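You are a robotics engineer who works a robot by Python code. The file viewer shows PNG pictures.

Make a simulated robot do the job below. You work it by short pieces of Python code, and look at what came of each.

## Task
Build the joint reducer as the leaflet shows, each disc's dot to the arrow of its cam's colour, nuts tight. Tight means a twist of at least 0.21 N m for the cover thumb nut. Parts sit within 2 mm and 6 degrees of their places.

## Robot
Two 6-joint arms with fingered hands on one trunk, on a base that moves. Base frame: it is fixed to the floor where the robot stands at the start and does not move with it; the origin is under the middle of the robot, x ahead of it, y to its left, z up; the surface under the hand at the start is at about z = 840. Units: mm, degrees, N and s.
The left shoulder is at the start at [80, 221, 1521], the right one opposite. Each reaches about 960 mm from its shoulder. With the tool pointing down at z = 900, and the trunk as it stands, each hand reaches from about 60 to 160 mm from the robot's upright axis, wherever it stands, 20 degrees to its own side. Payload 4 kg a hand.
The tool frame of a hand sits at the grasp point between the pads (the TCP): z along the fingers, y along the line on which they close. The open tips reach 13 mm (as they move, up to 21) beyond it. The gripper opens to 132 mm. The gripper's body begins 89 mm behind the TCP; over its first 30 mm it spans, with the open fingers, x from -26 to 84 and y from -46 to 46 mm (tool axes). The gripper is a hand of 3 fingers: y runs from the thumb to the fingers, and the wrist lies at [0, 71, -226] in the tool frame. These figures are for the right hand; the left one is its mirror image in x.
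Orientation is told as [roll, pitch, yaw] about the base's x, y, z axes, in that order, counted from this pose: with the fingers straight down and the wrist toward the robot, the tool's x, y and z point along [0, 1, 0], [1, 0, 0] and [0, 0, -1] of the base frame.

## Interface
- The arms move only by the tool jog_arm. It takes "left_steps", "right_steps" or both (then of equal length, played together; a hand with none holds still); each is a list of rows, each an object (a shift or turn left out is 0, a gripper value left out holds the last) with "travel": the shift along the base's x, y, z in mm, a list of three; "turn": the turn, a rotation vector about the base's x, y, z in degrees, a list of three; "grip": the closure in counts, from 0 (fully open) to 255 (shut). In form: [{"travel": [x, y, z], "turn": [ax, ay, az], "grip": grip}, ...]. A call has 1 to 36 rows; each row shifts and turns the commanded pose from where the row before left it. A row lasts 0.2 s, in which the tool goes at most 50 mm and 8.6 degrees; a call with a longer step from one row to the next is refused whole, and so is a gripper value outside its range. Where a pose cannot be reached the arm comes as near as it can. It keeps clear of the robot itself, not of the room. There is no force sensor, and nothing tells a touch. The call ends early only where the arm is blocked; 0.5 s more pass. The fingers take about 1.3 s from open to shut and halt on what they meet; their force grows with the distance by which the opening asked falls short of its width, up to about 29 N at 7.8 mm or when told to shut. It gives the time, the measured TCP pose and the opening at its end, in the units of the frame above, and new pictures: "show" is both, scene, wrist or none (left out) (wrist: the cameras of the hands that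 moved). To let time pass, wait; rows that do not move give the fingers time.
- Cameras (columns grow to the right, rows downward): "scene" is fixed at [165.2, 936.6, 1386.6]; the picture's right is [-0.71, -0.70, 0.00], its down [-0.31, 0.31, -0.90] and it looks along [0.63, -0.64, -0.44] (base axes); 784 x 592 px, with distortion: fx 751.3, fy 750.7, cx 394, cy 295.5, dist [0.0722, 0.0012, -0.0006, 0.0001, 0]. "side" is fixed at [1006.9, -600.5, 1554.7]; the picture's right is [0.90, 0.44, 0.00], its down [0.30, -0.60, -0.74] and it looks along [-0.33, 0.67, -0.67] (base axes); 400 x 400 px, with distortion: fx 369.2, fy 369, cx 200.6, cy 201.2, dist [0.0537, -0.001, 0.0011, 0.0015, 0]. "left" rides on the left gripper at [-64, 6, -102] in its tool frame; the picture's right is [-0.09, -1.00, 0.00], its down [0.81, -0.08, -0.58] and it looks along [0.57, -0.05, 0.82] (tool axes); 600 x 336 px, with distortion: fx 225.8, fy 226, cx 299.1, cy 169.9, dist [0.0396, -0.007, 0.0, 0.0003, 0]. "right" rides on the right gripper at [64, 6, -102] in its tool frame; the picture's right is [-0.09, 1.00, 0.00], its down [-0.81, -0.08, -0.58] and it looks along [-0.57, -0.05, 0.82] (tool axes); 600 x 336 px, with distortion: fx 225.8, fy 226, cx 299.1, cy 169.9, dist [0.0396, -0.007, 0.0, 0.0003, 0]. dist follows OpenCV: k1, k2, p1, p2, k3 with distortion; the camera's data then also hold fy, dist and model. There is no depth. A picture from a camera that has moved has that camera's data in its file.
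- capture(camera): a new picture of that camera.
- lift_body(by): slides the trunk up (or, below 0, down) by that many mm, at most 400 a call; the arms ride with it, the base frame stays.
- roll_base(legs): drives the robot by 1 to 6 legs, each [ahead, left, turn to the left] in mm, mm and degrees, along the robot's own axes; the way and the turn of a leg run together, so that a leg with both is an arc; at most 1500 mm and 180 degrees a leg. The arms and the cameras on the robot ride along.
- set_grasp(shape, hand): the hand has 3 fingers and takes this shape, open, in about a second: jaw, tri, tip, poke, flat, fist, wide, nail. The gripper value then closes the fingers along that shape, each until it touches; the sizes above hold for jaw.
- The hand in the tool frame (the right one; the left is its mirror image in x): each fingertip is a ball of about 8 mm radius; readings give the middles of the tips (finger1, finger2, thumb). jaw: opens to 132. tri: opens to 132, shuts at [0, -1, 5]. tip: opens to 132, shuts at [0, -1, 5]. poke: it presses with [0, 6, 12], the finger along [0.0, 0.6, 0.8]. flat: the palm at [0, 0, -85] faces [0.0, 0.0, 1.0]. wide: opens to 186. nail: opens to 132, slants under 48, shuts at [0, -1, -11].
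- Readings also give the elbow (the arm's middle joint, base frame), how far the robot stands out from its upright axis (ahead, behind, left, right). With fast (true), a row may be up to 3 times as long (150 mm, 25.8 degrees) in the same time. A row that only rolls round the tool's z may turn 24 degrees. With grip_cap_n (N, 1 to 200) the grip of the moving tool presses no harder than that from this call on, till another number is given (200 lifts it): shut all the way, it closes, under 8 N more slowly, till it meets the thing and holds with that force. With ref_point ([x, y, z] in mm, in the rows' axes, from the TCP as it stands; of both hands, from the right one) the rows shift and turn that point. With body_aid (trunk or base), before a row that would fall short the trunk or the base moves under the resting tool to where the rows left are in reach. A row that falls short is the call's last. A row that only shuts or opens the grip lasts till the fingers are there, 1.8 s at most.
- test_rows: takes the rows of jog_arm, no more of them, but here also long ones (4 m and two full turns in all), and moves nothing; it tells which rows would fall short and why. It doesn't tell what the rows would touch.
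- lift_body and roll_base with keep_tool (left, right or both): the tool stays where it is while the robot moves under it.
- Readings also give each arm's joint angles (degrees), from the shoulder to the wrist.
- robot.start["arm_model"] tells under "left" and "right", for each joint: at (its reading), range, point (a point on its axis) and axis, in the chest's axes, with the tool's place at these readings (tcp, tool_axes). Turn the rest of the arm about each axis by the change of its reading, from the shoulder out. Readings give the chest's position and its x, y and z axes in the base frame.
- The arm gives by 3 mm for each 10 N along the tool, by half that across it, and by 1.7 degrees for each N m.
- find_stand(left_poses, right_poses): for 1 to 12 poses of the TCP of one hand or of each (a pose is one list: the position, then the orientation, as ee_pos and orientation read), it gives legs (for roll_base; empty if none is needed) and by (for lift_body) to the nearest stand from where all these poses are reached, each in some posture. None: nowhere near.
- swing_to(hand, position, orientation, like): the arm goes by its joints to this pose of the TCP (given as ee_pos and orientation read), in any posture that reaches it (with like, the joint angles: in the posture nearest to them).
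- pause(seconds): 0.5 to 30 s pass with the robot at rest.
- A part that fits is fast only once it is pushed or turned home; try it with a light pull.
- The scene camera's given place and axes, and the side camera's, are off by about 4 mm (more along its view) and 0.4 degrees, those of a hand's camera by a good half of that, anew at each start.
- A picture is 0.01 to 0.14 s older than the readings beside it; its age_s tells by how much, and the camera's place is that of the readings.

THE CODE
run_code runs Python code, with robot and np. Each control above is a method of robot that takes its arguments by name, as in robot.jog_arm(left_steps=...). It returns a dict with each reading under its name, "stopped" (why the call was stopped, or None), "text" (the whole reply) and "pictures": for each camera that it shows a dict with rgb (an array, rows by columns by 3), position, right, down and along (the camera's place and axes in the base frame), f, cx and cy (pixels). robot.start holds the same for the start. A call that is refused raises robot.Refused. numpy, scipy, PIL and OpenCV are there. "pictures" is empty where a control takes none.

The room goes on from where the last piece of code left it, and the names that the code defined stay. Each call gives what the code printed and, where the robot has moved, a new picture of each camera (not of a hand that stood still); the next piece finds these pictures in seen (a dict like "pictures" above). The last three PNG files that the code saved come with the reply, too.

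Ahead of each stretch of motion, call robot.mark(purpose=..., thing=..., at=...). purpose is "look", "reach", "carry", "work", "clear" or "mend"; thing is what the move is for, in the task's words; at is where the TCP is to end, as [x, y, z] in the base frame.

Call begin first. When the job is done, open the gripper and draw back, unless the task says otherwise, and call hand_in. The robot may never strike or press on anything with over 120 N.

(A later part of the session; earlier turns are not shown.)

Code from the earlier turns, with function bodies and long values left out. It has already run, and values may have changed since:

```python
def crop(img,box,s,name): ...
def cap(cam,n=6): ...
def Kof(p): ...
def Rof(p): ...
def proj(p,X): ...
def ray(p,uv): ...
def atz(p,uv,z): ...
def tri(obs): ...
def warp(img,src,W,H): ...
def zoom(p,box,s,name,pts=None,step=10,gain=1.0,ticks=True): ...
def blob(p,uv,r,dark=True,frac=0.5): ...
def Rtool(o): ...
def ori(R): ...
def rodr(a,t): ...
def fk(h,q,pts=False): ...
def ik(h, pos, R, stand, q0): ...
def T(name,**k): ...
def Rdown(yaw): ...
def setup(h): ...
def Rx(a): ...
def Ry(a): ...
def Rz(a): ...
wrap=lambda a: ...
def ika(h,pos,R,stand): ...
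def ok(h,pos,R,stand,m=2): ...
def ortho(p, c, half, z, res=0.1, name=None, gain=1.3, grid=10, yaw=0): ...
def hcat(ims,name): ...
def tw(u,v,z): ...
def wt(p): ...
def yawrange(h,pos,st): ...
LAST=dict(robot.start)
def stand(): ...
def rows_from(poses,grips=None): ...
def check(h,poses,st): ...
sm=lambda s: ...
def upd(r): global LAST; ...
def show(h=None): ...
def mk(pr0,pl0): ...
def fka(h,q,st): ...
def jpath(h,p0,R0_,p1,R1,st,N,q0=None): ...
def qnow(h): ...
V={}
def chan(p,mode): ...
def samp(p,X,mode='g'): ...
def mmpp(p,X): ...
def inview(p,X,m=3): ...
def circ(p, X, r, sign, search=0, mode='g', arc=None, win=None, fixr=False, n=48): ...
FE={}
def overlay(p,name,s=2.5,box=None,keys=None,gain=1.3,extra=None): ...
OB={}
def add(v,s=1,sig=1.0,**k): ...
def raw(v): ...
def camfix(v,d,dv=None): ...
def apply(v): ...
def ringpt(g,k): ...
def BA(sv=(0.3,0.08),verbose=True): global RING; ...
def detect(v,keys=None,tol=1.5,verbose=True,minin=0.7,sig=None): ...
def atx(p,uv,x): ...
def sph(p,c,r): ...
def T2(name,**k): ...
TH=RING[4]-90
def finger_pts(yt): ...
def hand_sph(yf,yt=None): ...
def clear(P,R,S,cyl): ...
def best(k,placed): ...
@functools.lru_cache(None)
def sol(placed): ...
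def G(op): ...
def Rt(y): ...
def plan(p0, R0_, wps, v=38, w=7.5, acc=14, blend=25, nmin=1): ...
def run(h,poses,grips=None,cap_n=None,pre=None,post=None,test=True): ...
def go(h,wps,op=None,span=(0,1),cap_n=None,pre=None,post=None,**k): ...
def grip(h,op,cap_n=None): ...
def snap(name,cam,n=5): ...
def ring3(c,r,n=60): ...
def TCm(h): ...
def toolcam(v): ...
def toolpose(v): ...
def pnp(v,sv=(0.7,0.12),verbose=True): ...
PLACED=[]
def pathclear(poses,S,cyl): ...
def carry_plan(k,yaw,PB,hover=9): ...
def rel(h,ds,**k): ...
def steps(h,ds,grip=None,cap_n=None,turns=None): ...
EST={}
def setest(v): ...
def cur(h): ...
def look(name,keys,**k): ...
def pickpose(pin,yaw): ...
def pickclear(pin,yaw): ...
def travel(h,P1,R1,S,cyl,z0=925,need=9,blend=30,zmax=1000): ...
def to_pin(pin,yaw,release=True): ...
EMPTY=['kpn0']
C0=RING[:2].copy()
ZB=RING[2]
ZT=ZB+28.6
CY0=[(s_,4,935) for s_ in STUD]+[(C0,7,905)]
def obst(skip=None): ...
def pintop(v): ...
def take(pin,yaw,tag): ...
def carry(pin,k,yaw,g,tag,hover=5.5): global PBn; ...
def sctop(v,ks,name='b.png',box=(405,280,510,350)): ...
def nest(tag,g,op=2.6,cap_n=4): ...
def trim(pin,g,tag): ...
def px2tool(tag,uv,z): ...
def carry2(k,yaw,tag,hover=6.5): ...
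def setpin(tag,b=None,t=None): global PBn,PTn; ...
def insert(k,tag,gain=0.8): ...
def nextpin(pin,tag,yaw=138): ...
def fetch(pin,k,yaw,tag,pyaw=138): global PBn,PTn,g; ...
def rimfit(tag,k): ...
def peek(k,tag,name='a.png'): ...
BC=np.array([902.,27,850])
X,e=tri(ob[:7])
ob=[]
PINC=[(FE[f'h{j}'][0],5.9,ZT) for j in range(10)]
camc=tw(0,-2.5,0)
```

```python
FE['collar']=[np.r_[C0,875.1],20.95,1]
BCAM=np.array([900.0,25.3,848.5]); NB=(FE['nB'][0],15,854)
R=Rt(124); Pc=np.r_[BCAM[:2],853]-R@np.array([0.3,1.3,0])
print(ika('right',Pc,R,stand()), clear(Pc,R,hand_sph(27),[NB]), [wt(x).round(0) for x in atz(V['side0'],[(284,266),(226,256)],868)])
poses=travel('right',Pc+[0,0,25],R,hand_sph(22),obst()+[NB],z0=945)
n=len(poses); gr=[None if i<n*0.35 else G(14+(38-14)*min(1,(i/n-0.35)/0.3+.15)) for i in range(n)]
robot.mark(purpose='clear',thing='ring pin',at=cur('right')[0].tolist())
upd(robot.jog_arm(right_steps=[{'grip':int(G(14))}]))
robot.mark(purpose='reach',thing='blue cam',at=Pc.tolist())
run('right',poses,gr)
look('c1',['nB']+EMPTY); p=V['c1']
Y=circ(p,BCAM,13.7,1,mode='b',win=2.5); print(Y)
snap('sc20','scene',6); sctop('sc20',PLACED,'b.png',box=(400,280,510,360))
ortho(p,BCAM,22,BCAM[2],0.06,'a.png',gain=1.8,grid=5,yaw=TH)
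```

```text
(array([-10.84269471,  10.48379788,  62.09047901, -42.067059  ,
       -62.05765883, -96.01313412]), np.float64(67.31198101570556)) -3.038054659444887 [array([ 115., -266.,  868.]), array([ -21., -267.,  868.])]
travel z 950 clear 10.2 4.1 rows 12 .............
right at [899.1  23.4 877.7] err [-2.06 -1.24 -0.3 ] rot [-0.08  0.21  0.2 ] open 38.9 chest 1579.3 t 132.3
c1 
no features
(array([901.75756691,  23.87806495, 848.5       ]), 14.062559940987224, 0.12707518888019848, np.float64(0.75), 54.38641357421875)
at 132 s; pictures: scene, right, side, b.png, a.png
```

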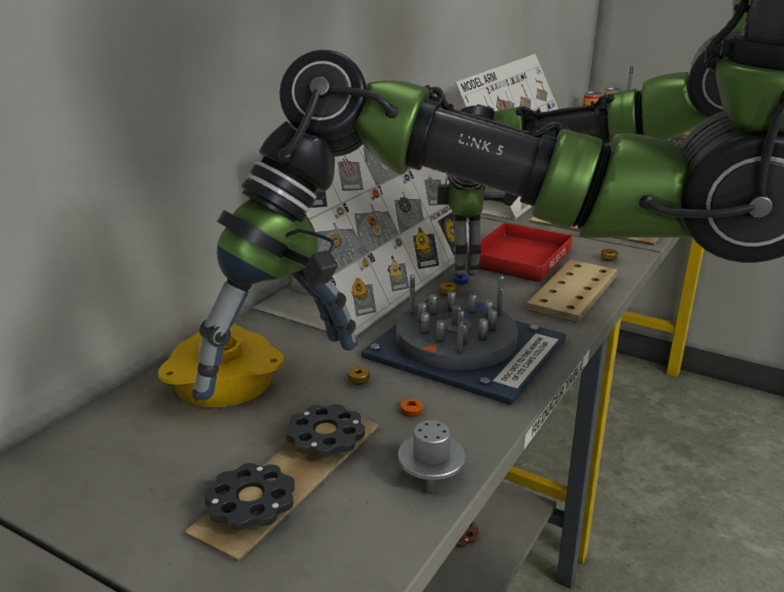

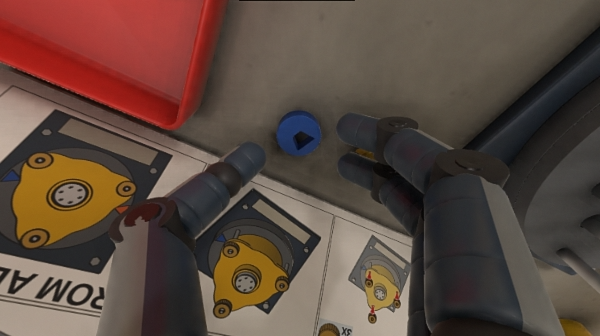

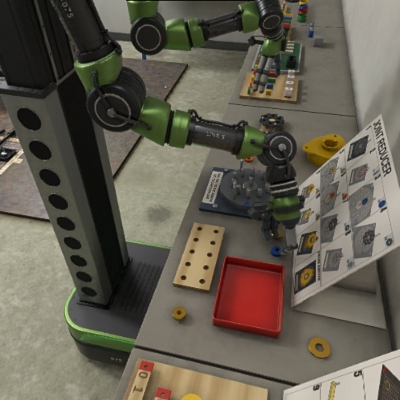

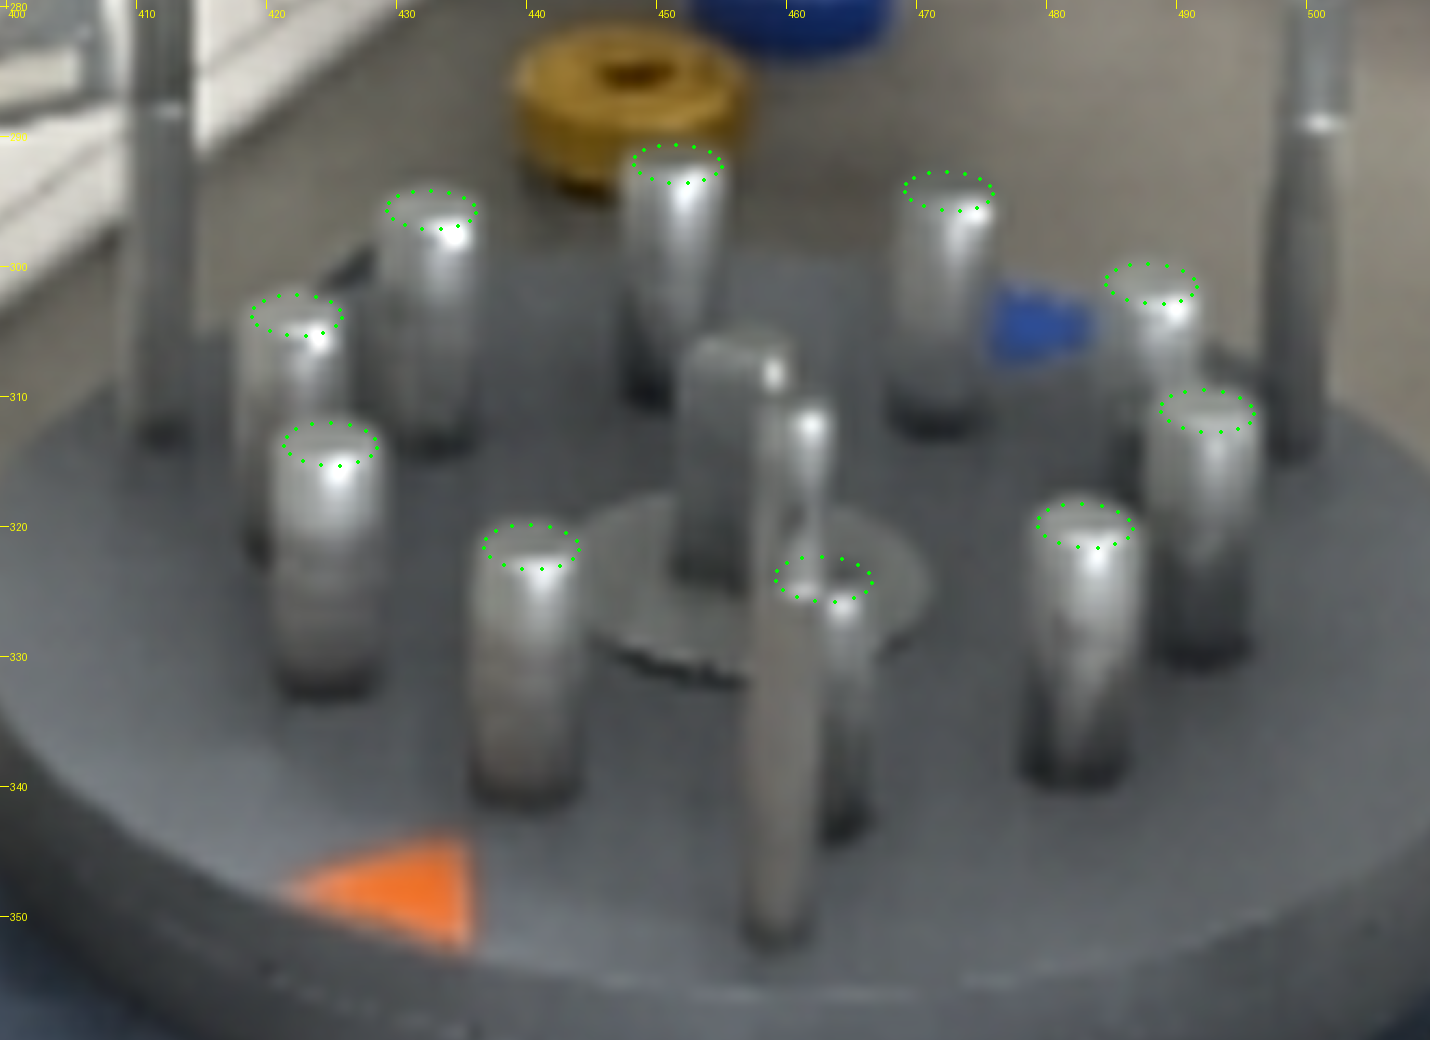

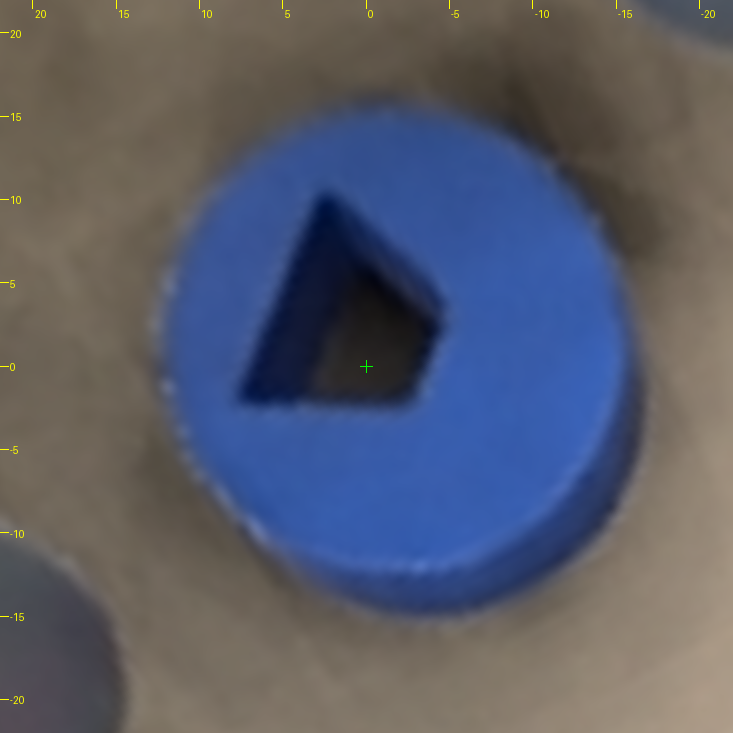

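```python
BCAM=np.array([900.9,24.6,850.]); Y=circ(p,BCAM,13.7,1,mode='b',win=2); print(Y)
for y in (80,85,90,95,100,110,124,135,150,163):
    R=Rt(y); Pc=np.r_[BCAM[:2],853]-R@np.array([0.3,1.3,0]); print(y,round(clear(Pc,R,hand_sph(23.5),[NB]),1),ok('right',Pc,R,stand()),ok('right',Pc+[0,0,100],R,stand()),ok('right',np.r_[C0,960],Rt(y+22),stand()))
```

```text
(array([901.21177964,  23.37088255, 850.        ]), 13.902245939863434, 0.12131313299584899, np.float64(0.8541666666666666), 52.27776336669922)
80 -0.2 True True True
85 0.7 True True True
90 2.1 True True True
95 2.9 True True True
100 1.3 True True True
110 -0.6 True True True
124 -0.3 True True True
135 2.3 True True True
150 8.2 True True True
163 14.4 True True True
at 132 s; pictures: none, as the robot has not moved
```

```python
BCAM=np.array([901.0,24.0,850.])
R=Rt(163.5); Pc=np.r_[BCAM[:2],853.5]-R@np.array([0.3,1.3,0])
go('right',[(Pc+[0,0,14],R)],op=33,v=25,acc=12)
look('c2',['nB']); p=V['c2']; Y=circ(p,BCAM,13.75,1,mode='b',win=2.5); P_,R_=cur('right'); print(Y,R_.T@(Y[0]-P_))
```

```text
right at [902.4  24.3 867.5] err [0.09 0.07 0.  ] rot [ 0.02  0.3  -0.1 ] open 34.8 chest 1579.3 t 134.1
c2 nB:4.4
pnp c2 1 dv [ 0.09  0.22  0.21  0.02 -0.   -0.01] rms px 0.03
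(array([902.64316234,  23.23538627, 850.        ]), 13.760489461796721, 0.07716866413497436, np.float64(0.8541666666666666), 43.803585052490234) [ 1.92930657  0.94210767 17.78529202]
at 134 s; pictures: scene, right, side
```

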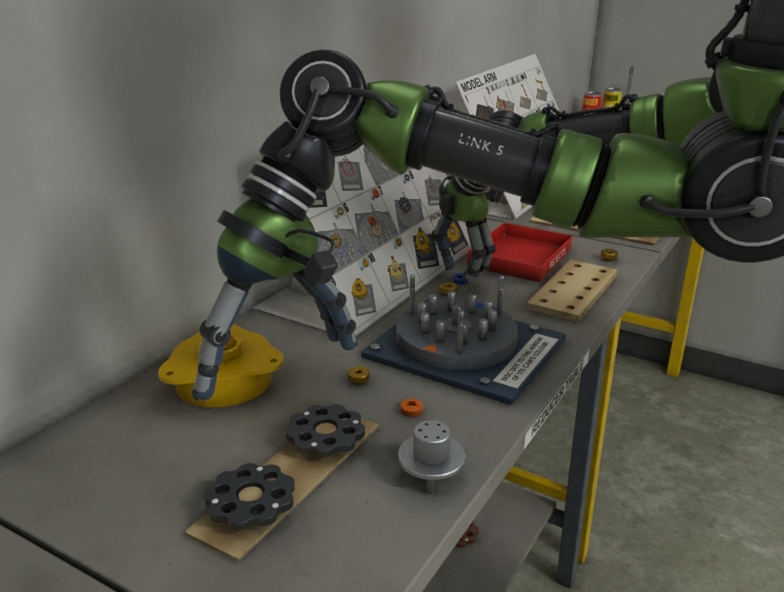

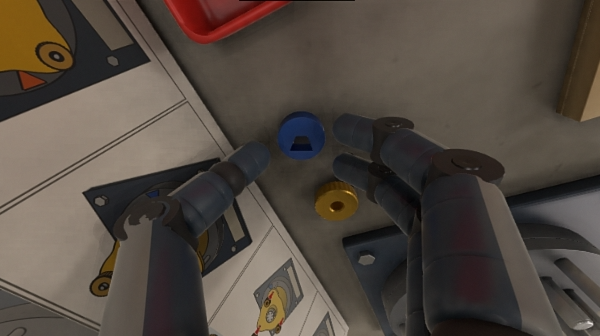

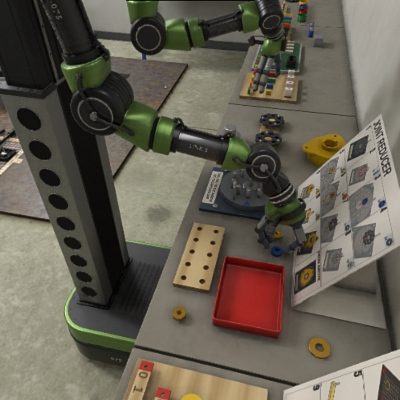

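```python
d=R_@np.array([1.4,-0.4,0]); steps('right',[d+[0,0,-4],[0,0,-6],[0,0,-4.3]])
look('c3',['nB']); p=V['c3']; Y=circ(p,np.r_[Y[0][:2],850],13.75,1,mode='b',win=2.5); P_,R_=cur('right'); CT=R_.T@(Y[0]-P_); print(Y,CT,P_)
if abs(CT[0]-.3)<1.5 and abs(CT[1]-1.3)<1.5 and CT[2]<4.8:
    grip('right',0,cap_n=7); EST['right']=(LAST['time_s'],P_,R_); snap('c4','right',4)
    hcat([zoom(V[v],(255,110,355,200),7.5,None,gain=2) for v in('c3','c4')],'a.png')
```

```text
moved [ -1.1  -2.1 -13.2] asked [  0.3  -1.4 -14.3] at [902.7  23.  854.6] open 35.0 
c3 nB:4.3
pnp c3 1 dv [ 0.22  0.51  0.55  0.06 -0.01 -0.02] rms px 0.06
(array([902.5710476 ,  22.96453799, 850.        ]), 13.749716746181155, 0.07966742902287567, np.float64(1.0), 42.498451232910156) [1.09759282 1.42255851 4.74542936] [904.05860047  23.96204365 854.74759428]
right opening 22.5 [[12.4, 18.3, 4.7], [-12.0, 17.5, 6.2], [-0.1, -19.6, 4.0]] [902.7, 23.3, 854.5] None
at 137 s; pictures: scene, right, side, a.png
```

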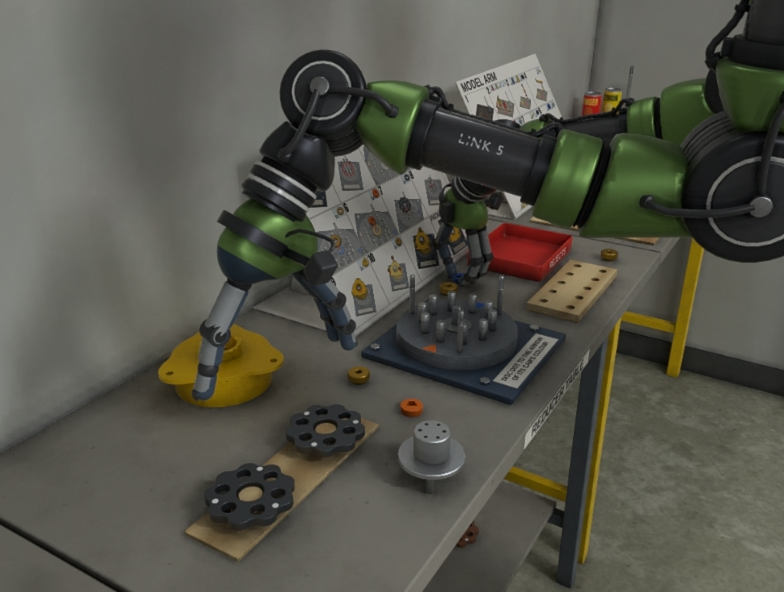

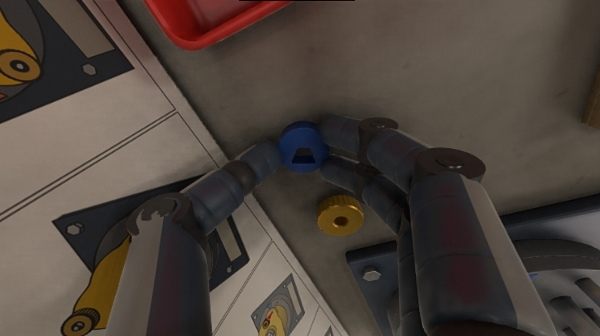

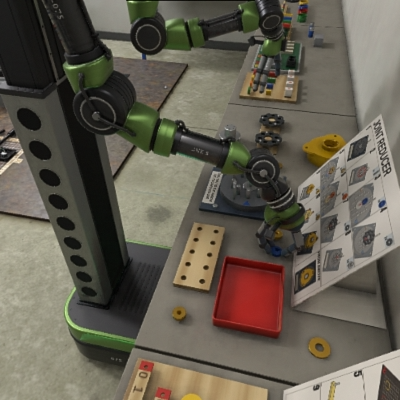

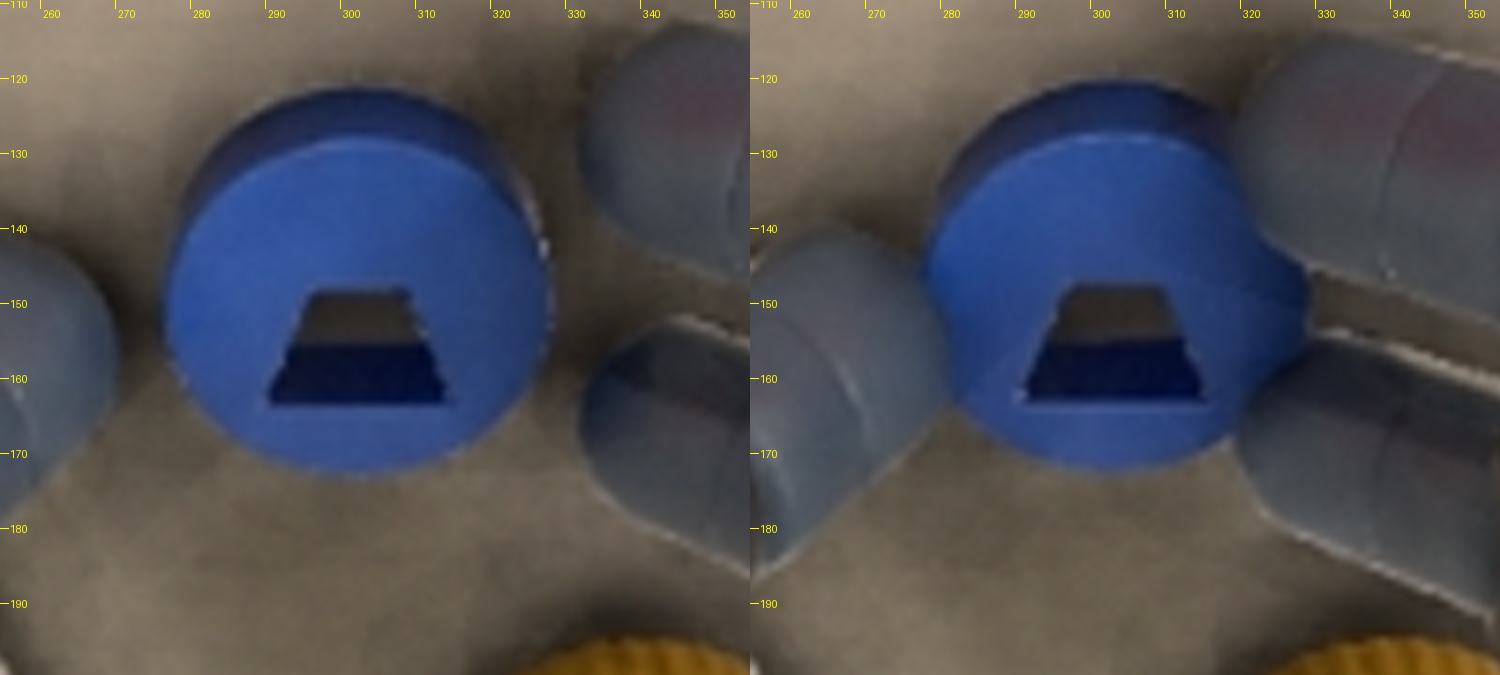

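```python
def keyfit(tag,px,z):
    # px: narrow-left, narrow-right, wide-right, wide-left (any order in pairs)
    Q=atz(toolcam(tag),px,z); n=(Q[0]+Q[1])/2; w=(Q[2]+Q[3])/2; ew=(Q[2]-Q[3]); en=(Q[1]-Q[0]); t=ew+en*np.sign(en@ew); t/=np.linalg.norm(t)
    nrm=np.array([t[1],-t[0],0]); nrm*=np.sign(nrm@(w-n)); dep=nrm@(w-n); mid=(n+w)/2
    c=mid+nrm*0.65; print('hole widths',np.linalg.norm(en).round(2),np.linalg.norm(ew).round(2),'depth',dep.round(2),'axis pt',c.round(2),'wide dir in tool',np.degrees(np.arctan2(nrm[1],nrm[0])).round(1))
    return c,nrm
KC,KN=keyfit('c4',[(296.5,147.5),(309.8,147.5),(315.8,163),(291,163.2)],4.75)
def keyyaw(KN): w=Rt(0)@KN; return (TH+90-np.degrees(np.arctan2(w[1],w[0])))%360
yk=keyyaw(KN); print('yaw',yk)
R=Rt(yk); Ph=np.r_[C0,905+7]-R@(KC+[0,0,10])
S=np.vstack([hand_sph(19),[[1,2,9,15]]])
poses=travel('right',Ph,R,S,[c for c in obst() if c[1]!=7]+[NB],z0=945,need=7)
robot.mark(purpose='carry',thing='blue cam',at=(Ph-[0,0,36]).tolist())
run('right',poses)
TK=[f't{j}' for j in range(10)]
look('c5',TK+['nC','nB']); p=V['c5']
overlay(p,'a.png',5,(180,40,440,260),keys=TK+['collar'],gain=1.8)
```

```text
hole widths 6.99 13.64 depth 9.78 axis pt [-1.88  1.7   4.75] wide dir in tool -174.8
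yaw 185.18845226771379
travel z 945 clear 19.6 14.8 rows 11 ............
right at [763.  197.9 925.1] err [-2.34 -0.98 -1.65] rot [-0.06  0.19 -0.09] open 21.5 chest 1579.4 t 139.3
c5 t5:5.0 t6:4.7 t7:5.1 nC:4.1
pnp c5 4 dv [ 0.47  0.79 -0.74  0.13  0.03  0.13] rms px 0.28
at 139 s; pictures: scene, right, side, a.png
```

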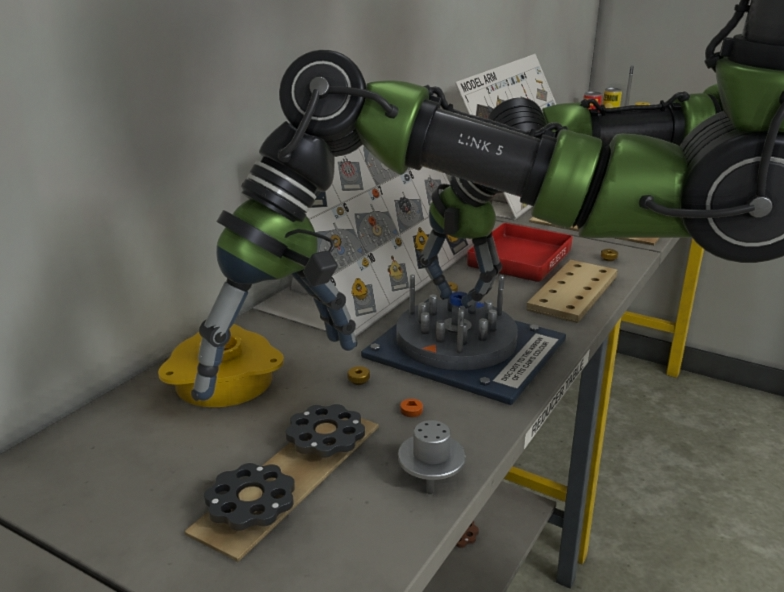

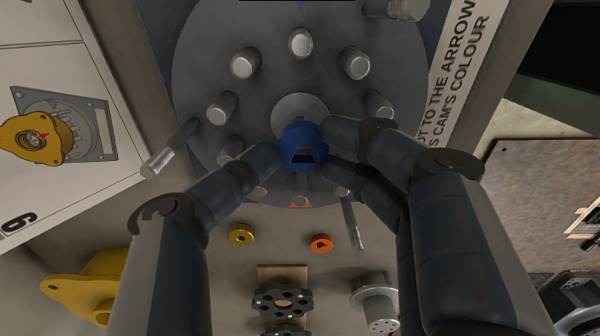

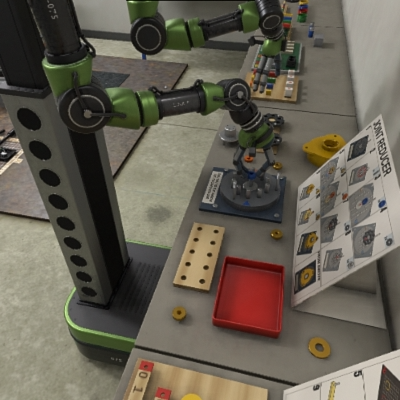

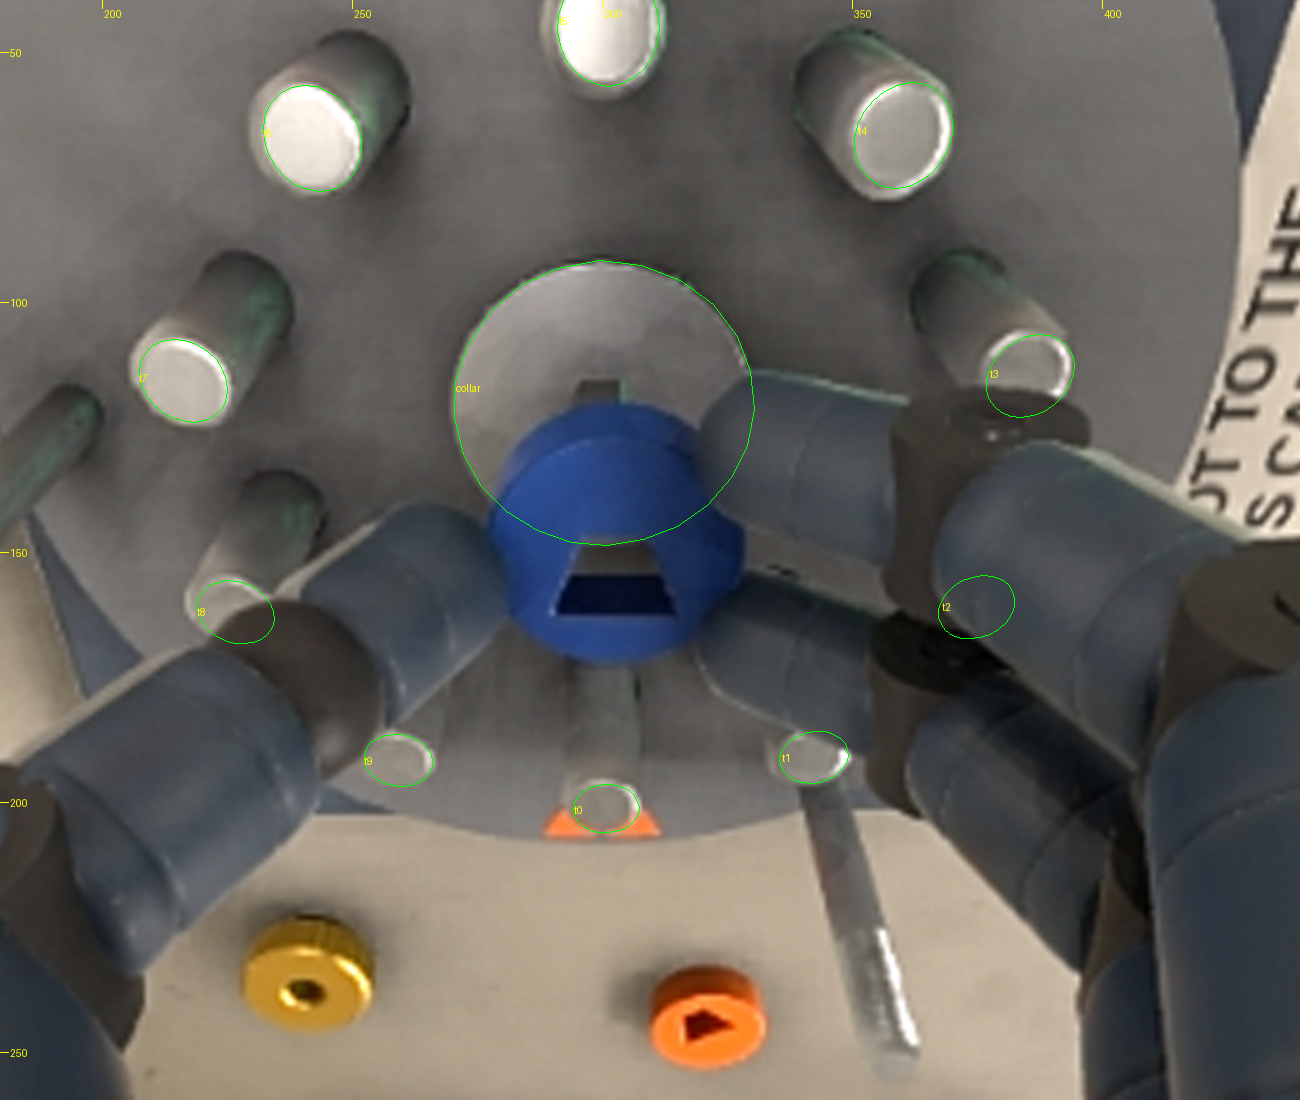

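```python
def addarc(tag,key,a0,a1,mode='g',win=1.6,sig=0.15):
    # arc angles are given in the tool frame (0 = tool +x)
    p=V[tag]; R_=toolpose(tag)[1]; w=lambda a:np.degrees(np.arctan2(*(R_@[np.cos(np.radians(a)),np.sin(np.radians(a)),0])[1::-1]))
    m=w((a0+a1)/2); hw=abs(a1-a0)/2; X,r,sg=FE[key][:3]
    Y,rr,rms,inl,con=circ(p,X,r,sg,arc=(m-hw,m+hw),fixr=True,win=win,mode=mode,n=40); print(key,(Y-X).round(2),round(rms,2),inl,round(con))
    if inl>.7: OB[(tag,key)]=(proj(p,Y)[0],sig); pnp(tag); setest(tag)
addarc('c5','collar',-110,45)
P_,R_=cur('right'); print('shaft top in tool',(R_.T@(np.r_[C0,905]-P_)).round(2),'hole',KC.round(2),'ori',ori(R_).round(2),'want yaw',wrap(yk+TH))
hcat([zoom(V[v],(270,110,335,180),10,None,gain=2,step=5) for v in('c4','c5')],'a.png')
```

```text
collar [0.28 0.24 0.  ] 0.12 1.0 41
pnp c5 5 dv [ 0.39  0.76 -0.46  0.07  0.04  0.16] rms px 0.34
shaft top in tool [-1.55  0.58 19.84] hole [-1.88  1.7   4.75] ori [-1.0000e-01 -2.0000e-01 -1.6138e+02] want yaw -161.41496607852275
at 139 s; pictures: a.png
```

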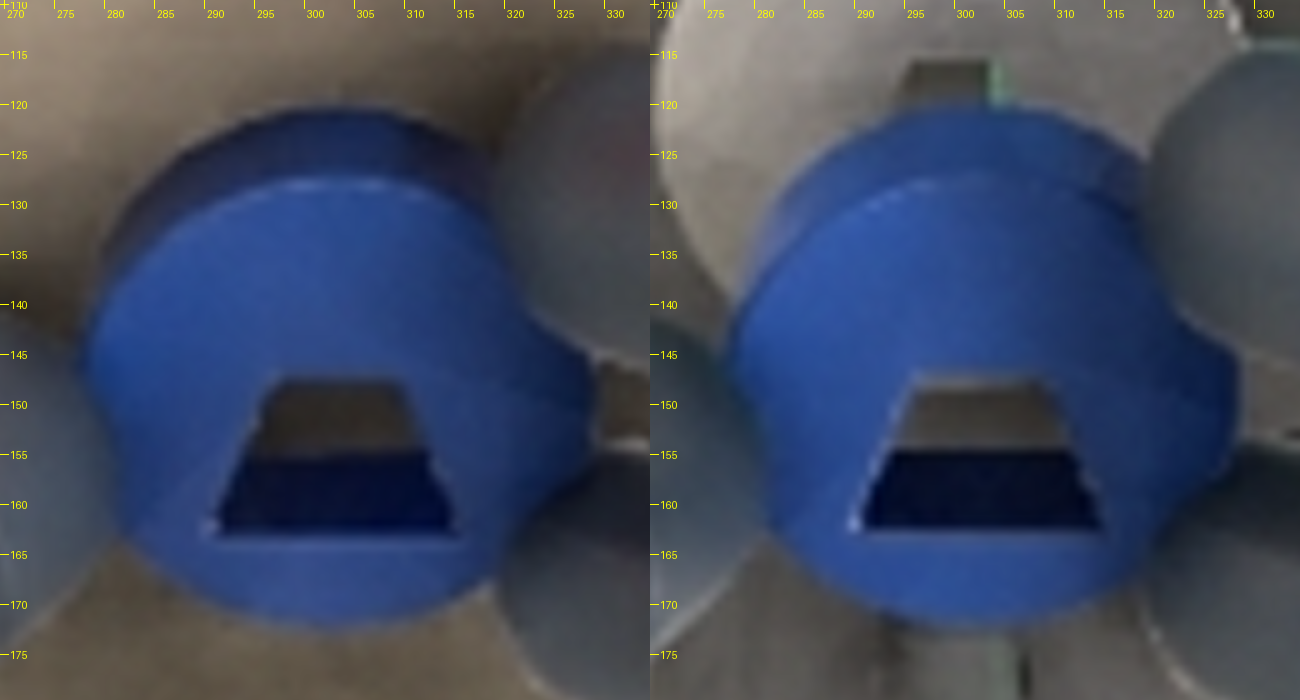

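```python
KC=np.array([-1.6,1.4,4.6]); d=R_@np.array([0.05,-0.7,0])
robot.mark(purpose='work',thing='blue cam',at=[*P_[:2].tolist(),890])
steps('right',[d+[0,0,-2],[0,0,-2.5],[0,0,-2.5],[0,0,-3],[0,0,-4]])
look('c6',TK+['nC']); addarc('c6','collar',-110,30); P_,R_=cur('right'); print('shaft top in tool',(R_.T@(np.r_[C0,905]-P_)).round(2),P_)
zoom(V['c6'],(270,110,335,180),10,'a.png',gain=2,step=5)
```

```text
moved [  0.1  -1.4 -13.6] asked [  0.7   0.2 -14. ] at [764.3 197.4 911.2] open 21.3 
c6 t1:5.3 t6:5.0 t7:5.2 t9:5.3
pnp c6 4 dv [-0.05  1.    0.38  0.06 -0.02  0.02] rms px 0.11
collar [-0.15 -0.08  0.  ] 0.08 0.95 44
pnp c6 5 dv [-0.04  1.01  0.24  0.09 -0.04  0.02] rms px 0.12
shaft top in tool [-1.51  1.31  5.82] [764.86341181 199.10254639 910.81253326]
at 141 s; pictures: scene, right, side, a.png
```

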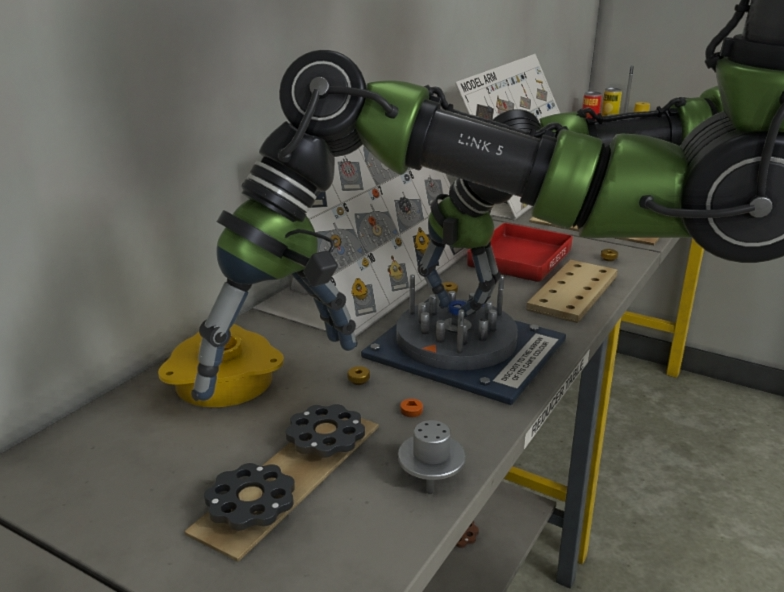

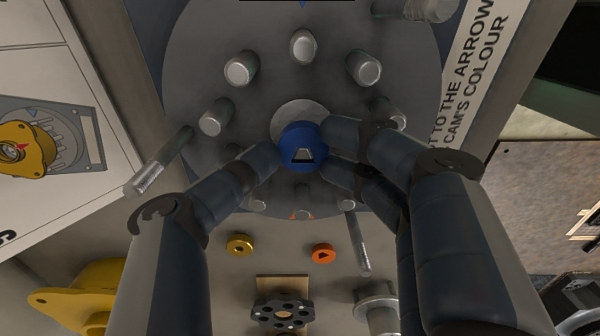

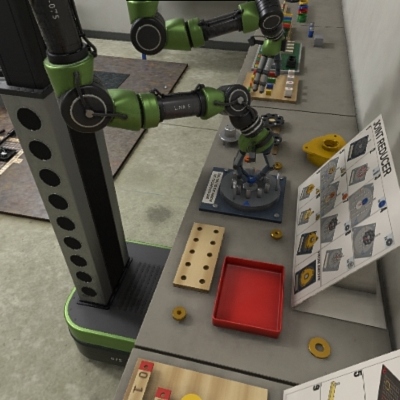

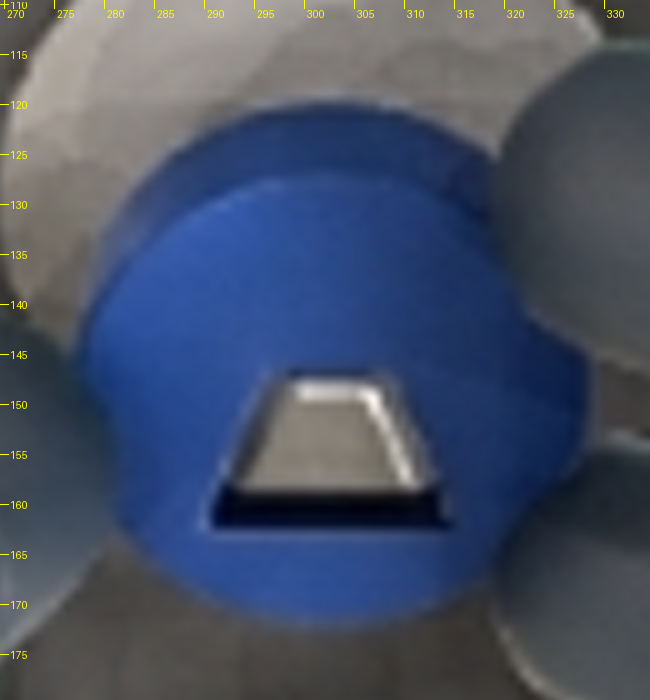

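```python
steps('right',[[0,0,-4],[0,0,-6],[0,0,-6],[0,0,-3],[0,0,-2]])
look('c7',TK+['nC']); P_,R_=cur('right'); print(P_,'cam bottom',P_[2]-14.6,LAST['right_fingertips'])
overlay(V['c7'],'a.png',4,(180,60,440,260),keys=TK+['collar'],gain=1.8,extra=[('',tw(0,-2.5,885.1),13.75)])
```

```text
moved [ -1.   -0.7 -20.5] asked [  0   0 -21] at [763.9 198.4 890.3] open 21.3 
c7 t4:5.1 t5:4.9 t6:5.0 t7:5.2 nC:4.2
pnp c7 5 dv [-0.06  0.41  0.    0.13  0.05  0.09] rms px 0.46
[764.8984842  198.92120253 889.72746967] cam bottom 875.1274696685165 [[12.4, 18.3, 4.7], [-12.0, 17.5, 6.2], [-0.1, -19.6, 4.0]]
at 142 s; pictures: scene, right, side, a.png
```

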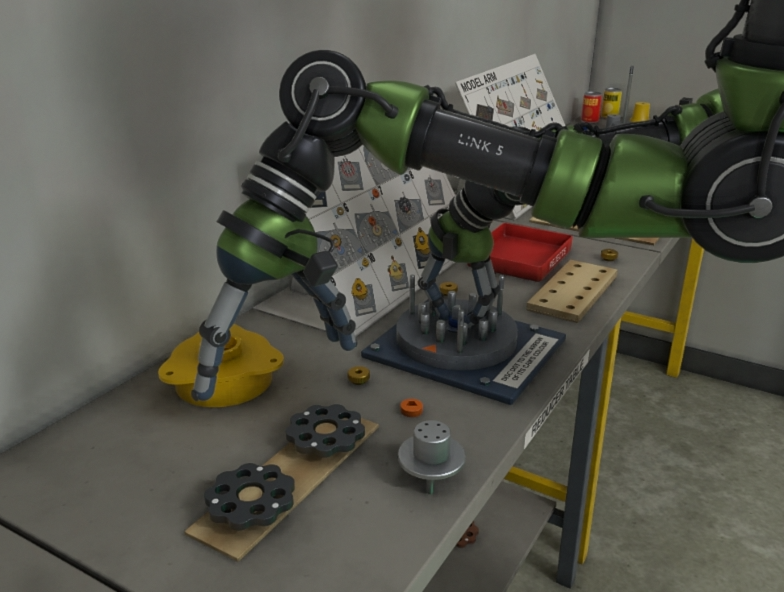

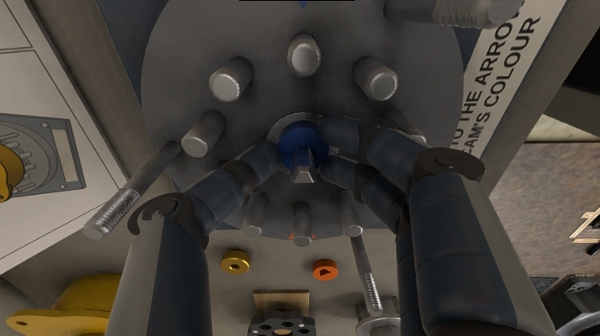

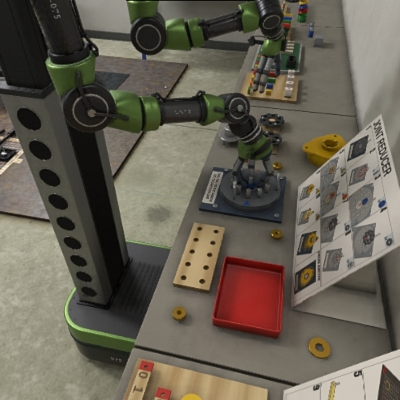

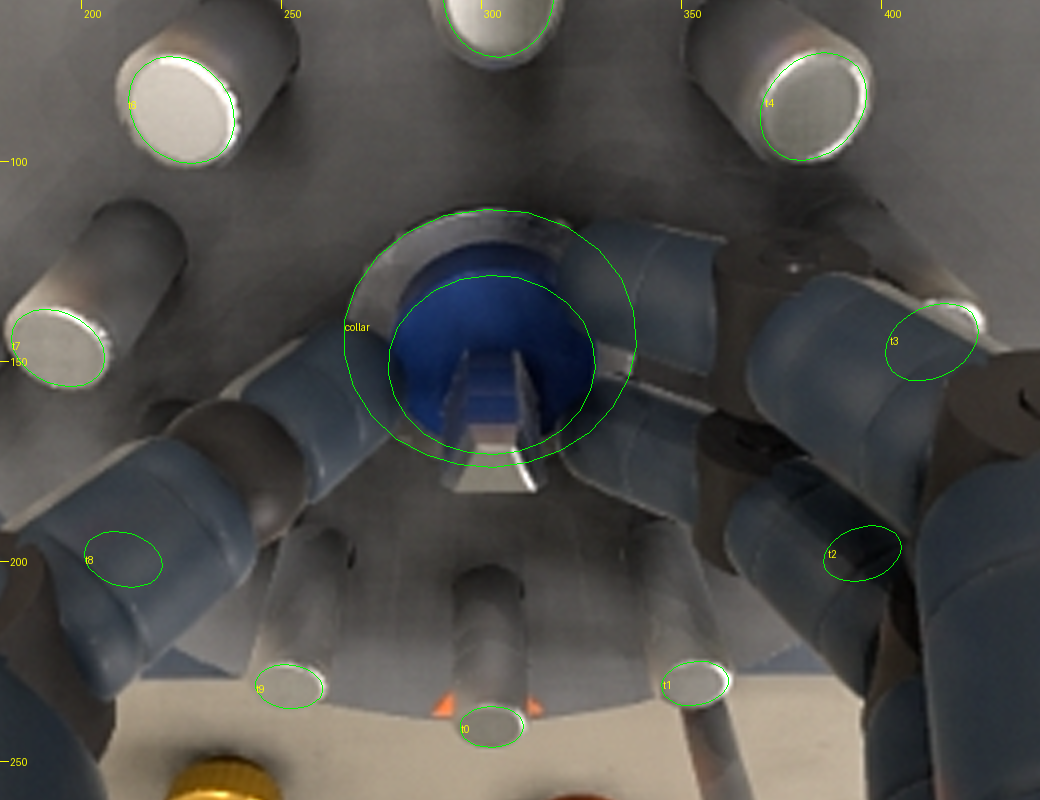

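```python
robot.mark(purpose='clear',thing='blue cam',at=[*P_[:2].tolist(),960])
upd(robot.jog_arm(right_steps=[{'grip':int(G(26.5))}],grip_cap_n=12)); EST['right']=(LAST['time_s'],P_,R_)
go('right',[(P_+[0,0,45],R_)],v=20,acc=8)
look('c8',TK+['nC','collar']); p=V['c8']
Y=circ(p,tw(0,-3,885.1),13.75,1,mode='b',win=2); print('cam top',wt(Y[0]).round(2),Y[1:])
def trochoid(t,R=50,e=3.0,N=10):  # pin-centre path in the disc frame, valley at angle 0
    return np.stack([R*np.cos(t)-e*np.cos(N*t),R*np.sin(t)-e*np.sin(N*t)],-1)
def offs(d,n=1440,e=3.0):
    t=np.linspace(0,2*np.pi,n,endpoint=False); P=trochoid(t,e=e); T=trochoid(t+1e-4,e=e)-P; T/=np.linalg.norm(T,axis=1,keepdims=True); Nn=np.stack([T[:,1],-T[:,0]],1); return P+Nn*d,Nn
def discpose(i):
    D=np.array([FE[f'd{i}{k}'][0] for k in range(3)]); c=D.mean(0); a=np.degrees(np.angle(np.sum(((D[:,0]-c[0])+1j*(D[:,1]-c[1]))*np.exp(-1j*np.radians([0,120,240]))))); return c,a,np.linalg.norm(D-c,axis=1)
for i in (0,1): print(discpose(i))
c,a,_=discpose(1); Pf=np.c_[offs(-6.5,200)[0],np.zeros(200)]@Rz(a).T+c
a1=zoom(V['left3'],(280,55,372,145),8,None,gain=1.6,pts=proj(V['left3'],Pf))
a2=zoom(V['scene0'],(198,455,302,540),7.5,None,gain=1.8,pts=np.vstack([proj(V['scene0'],Pf[::2]),proj(V['scene0'],Pf[::2]-[0,0,10])]))
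hcat([a1,a2],'a.png')
```

```text
right at [764.  198.2 935.7] err [-0.9  -0.72  0.97] rot [-0.1  -0.08 -0.05] open 27.5 chest 1579.4 t 144.5
c8 t3:5.3 t4:5.1 t6:4.7 t7:5.2 nC:4.1 collar:20.9
pnp c8 6 dv [-0.16  0.25  0.11  0.06  0.03  0.11] rms px 0.17
cam top [ 7.000e-02 -3.360e+00  8.851e+02] (13.841561623011483, 0.10216558359000386, np.float64(0.8333333333333334), 38.11420440673828)
(array([721.6857185 , 482.85637758, 865.34964162]), np.float64(-1.6939070227710706), array([35.40209976, 35.4250963 , 35.48860598]))
(array([691.72840319, 609.18565657, 865.34612891]), np.float64(68.25368387382719), array([35.40225395, 35.42285206, 35.43244529]))
at 144 s; pictures: scene, right, side, a.png
```

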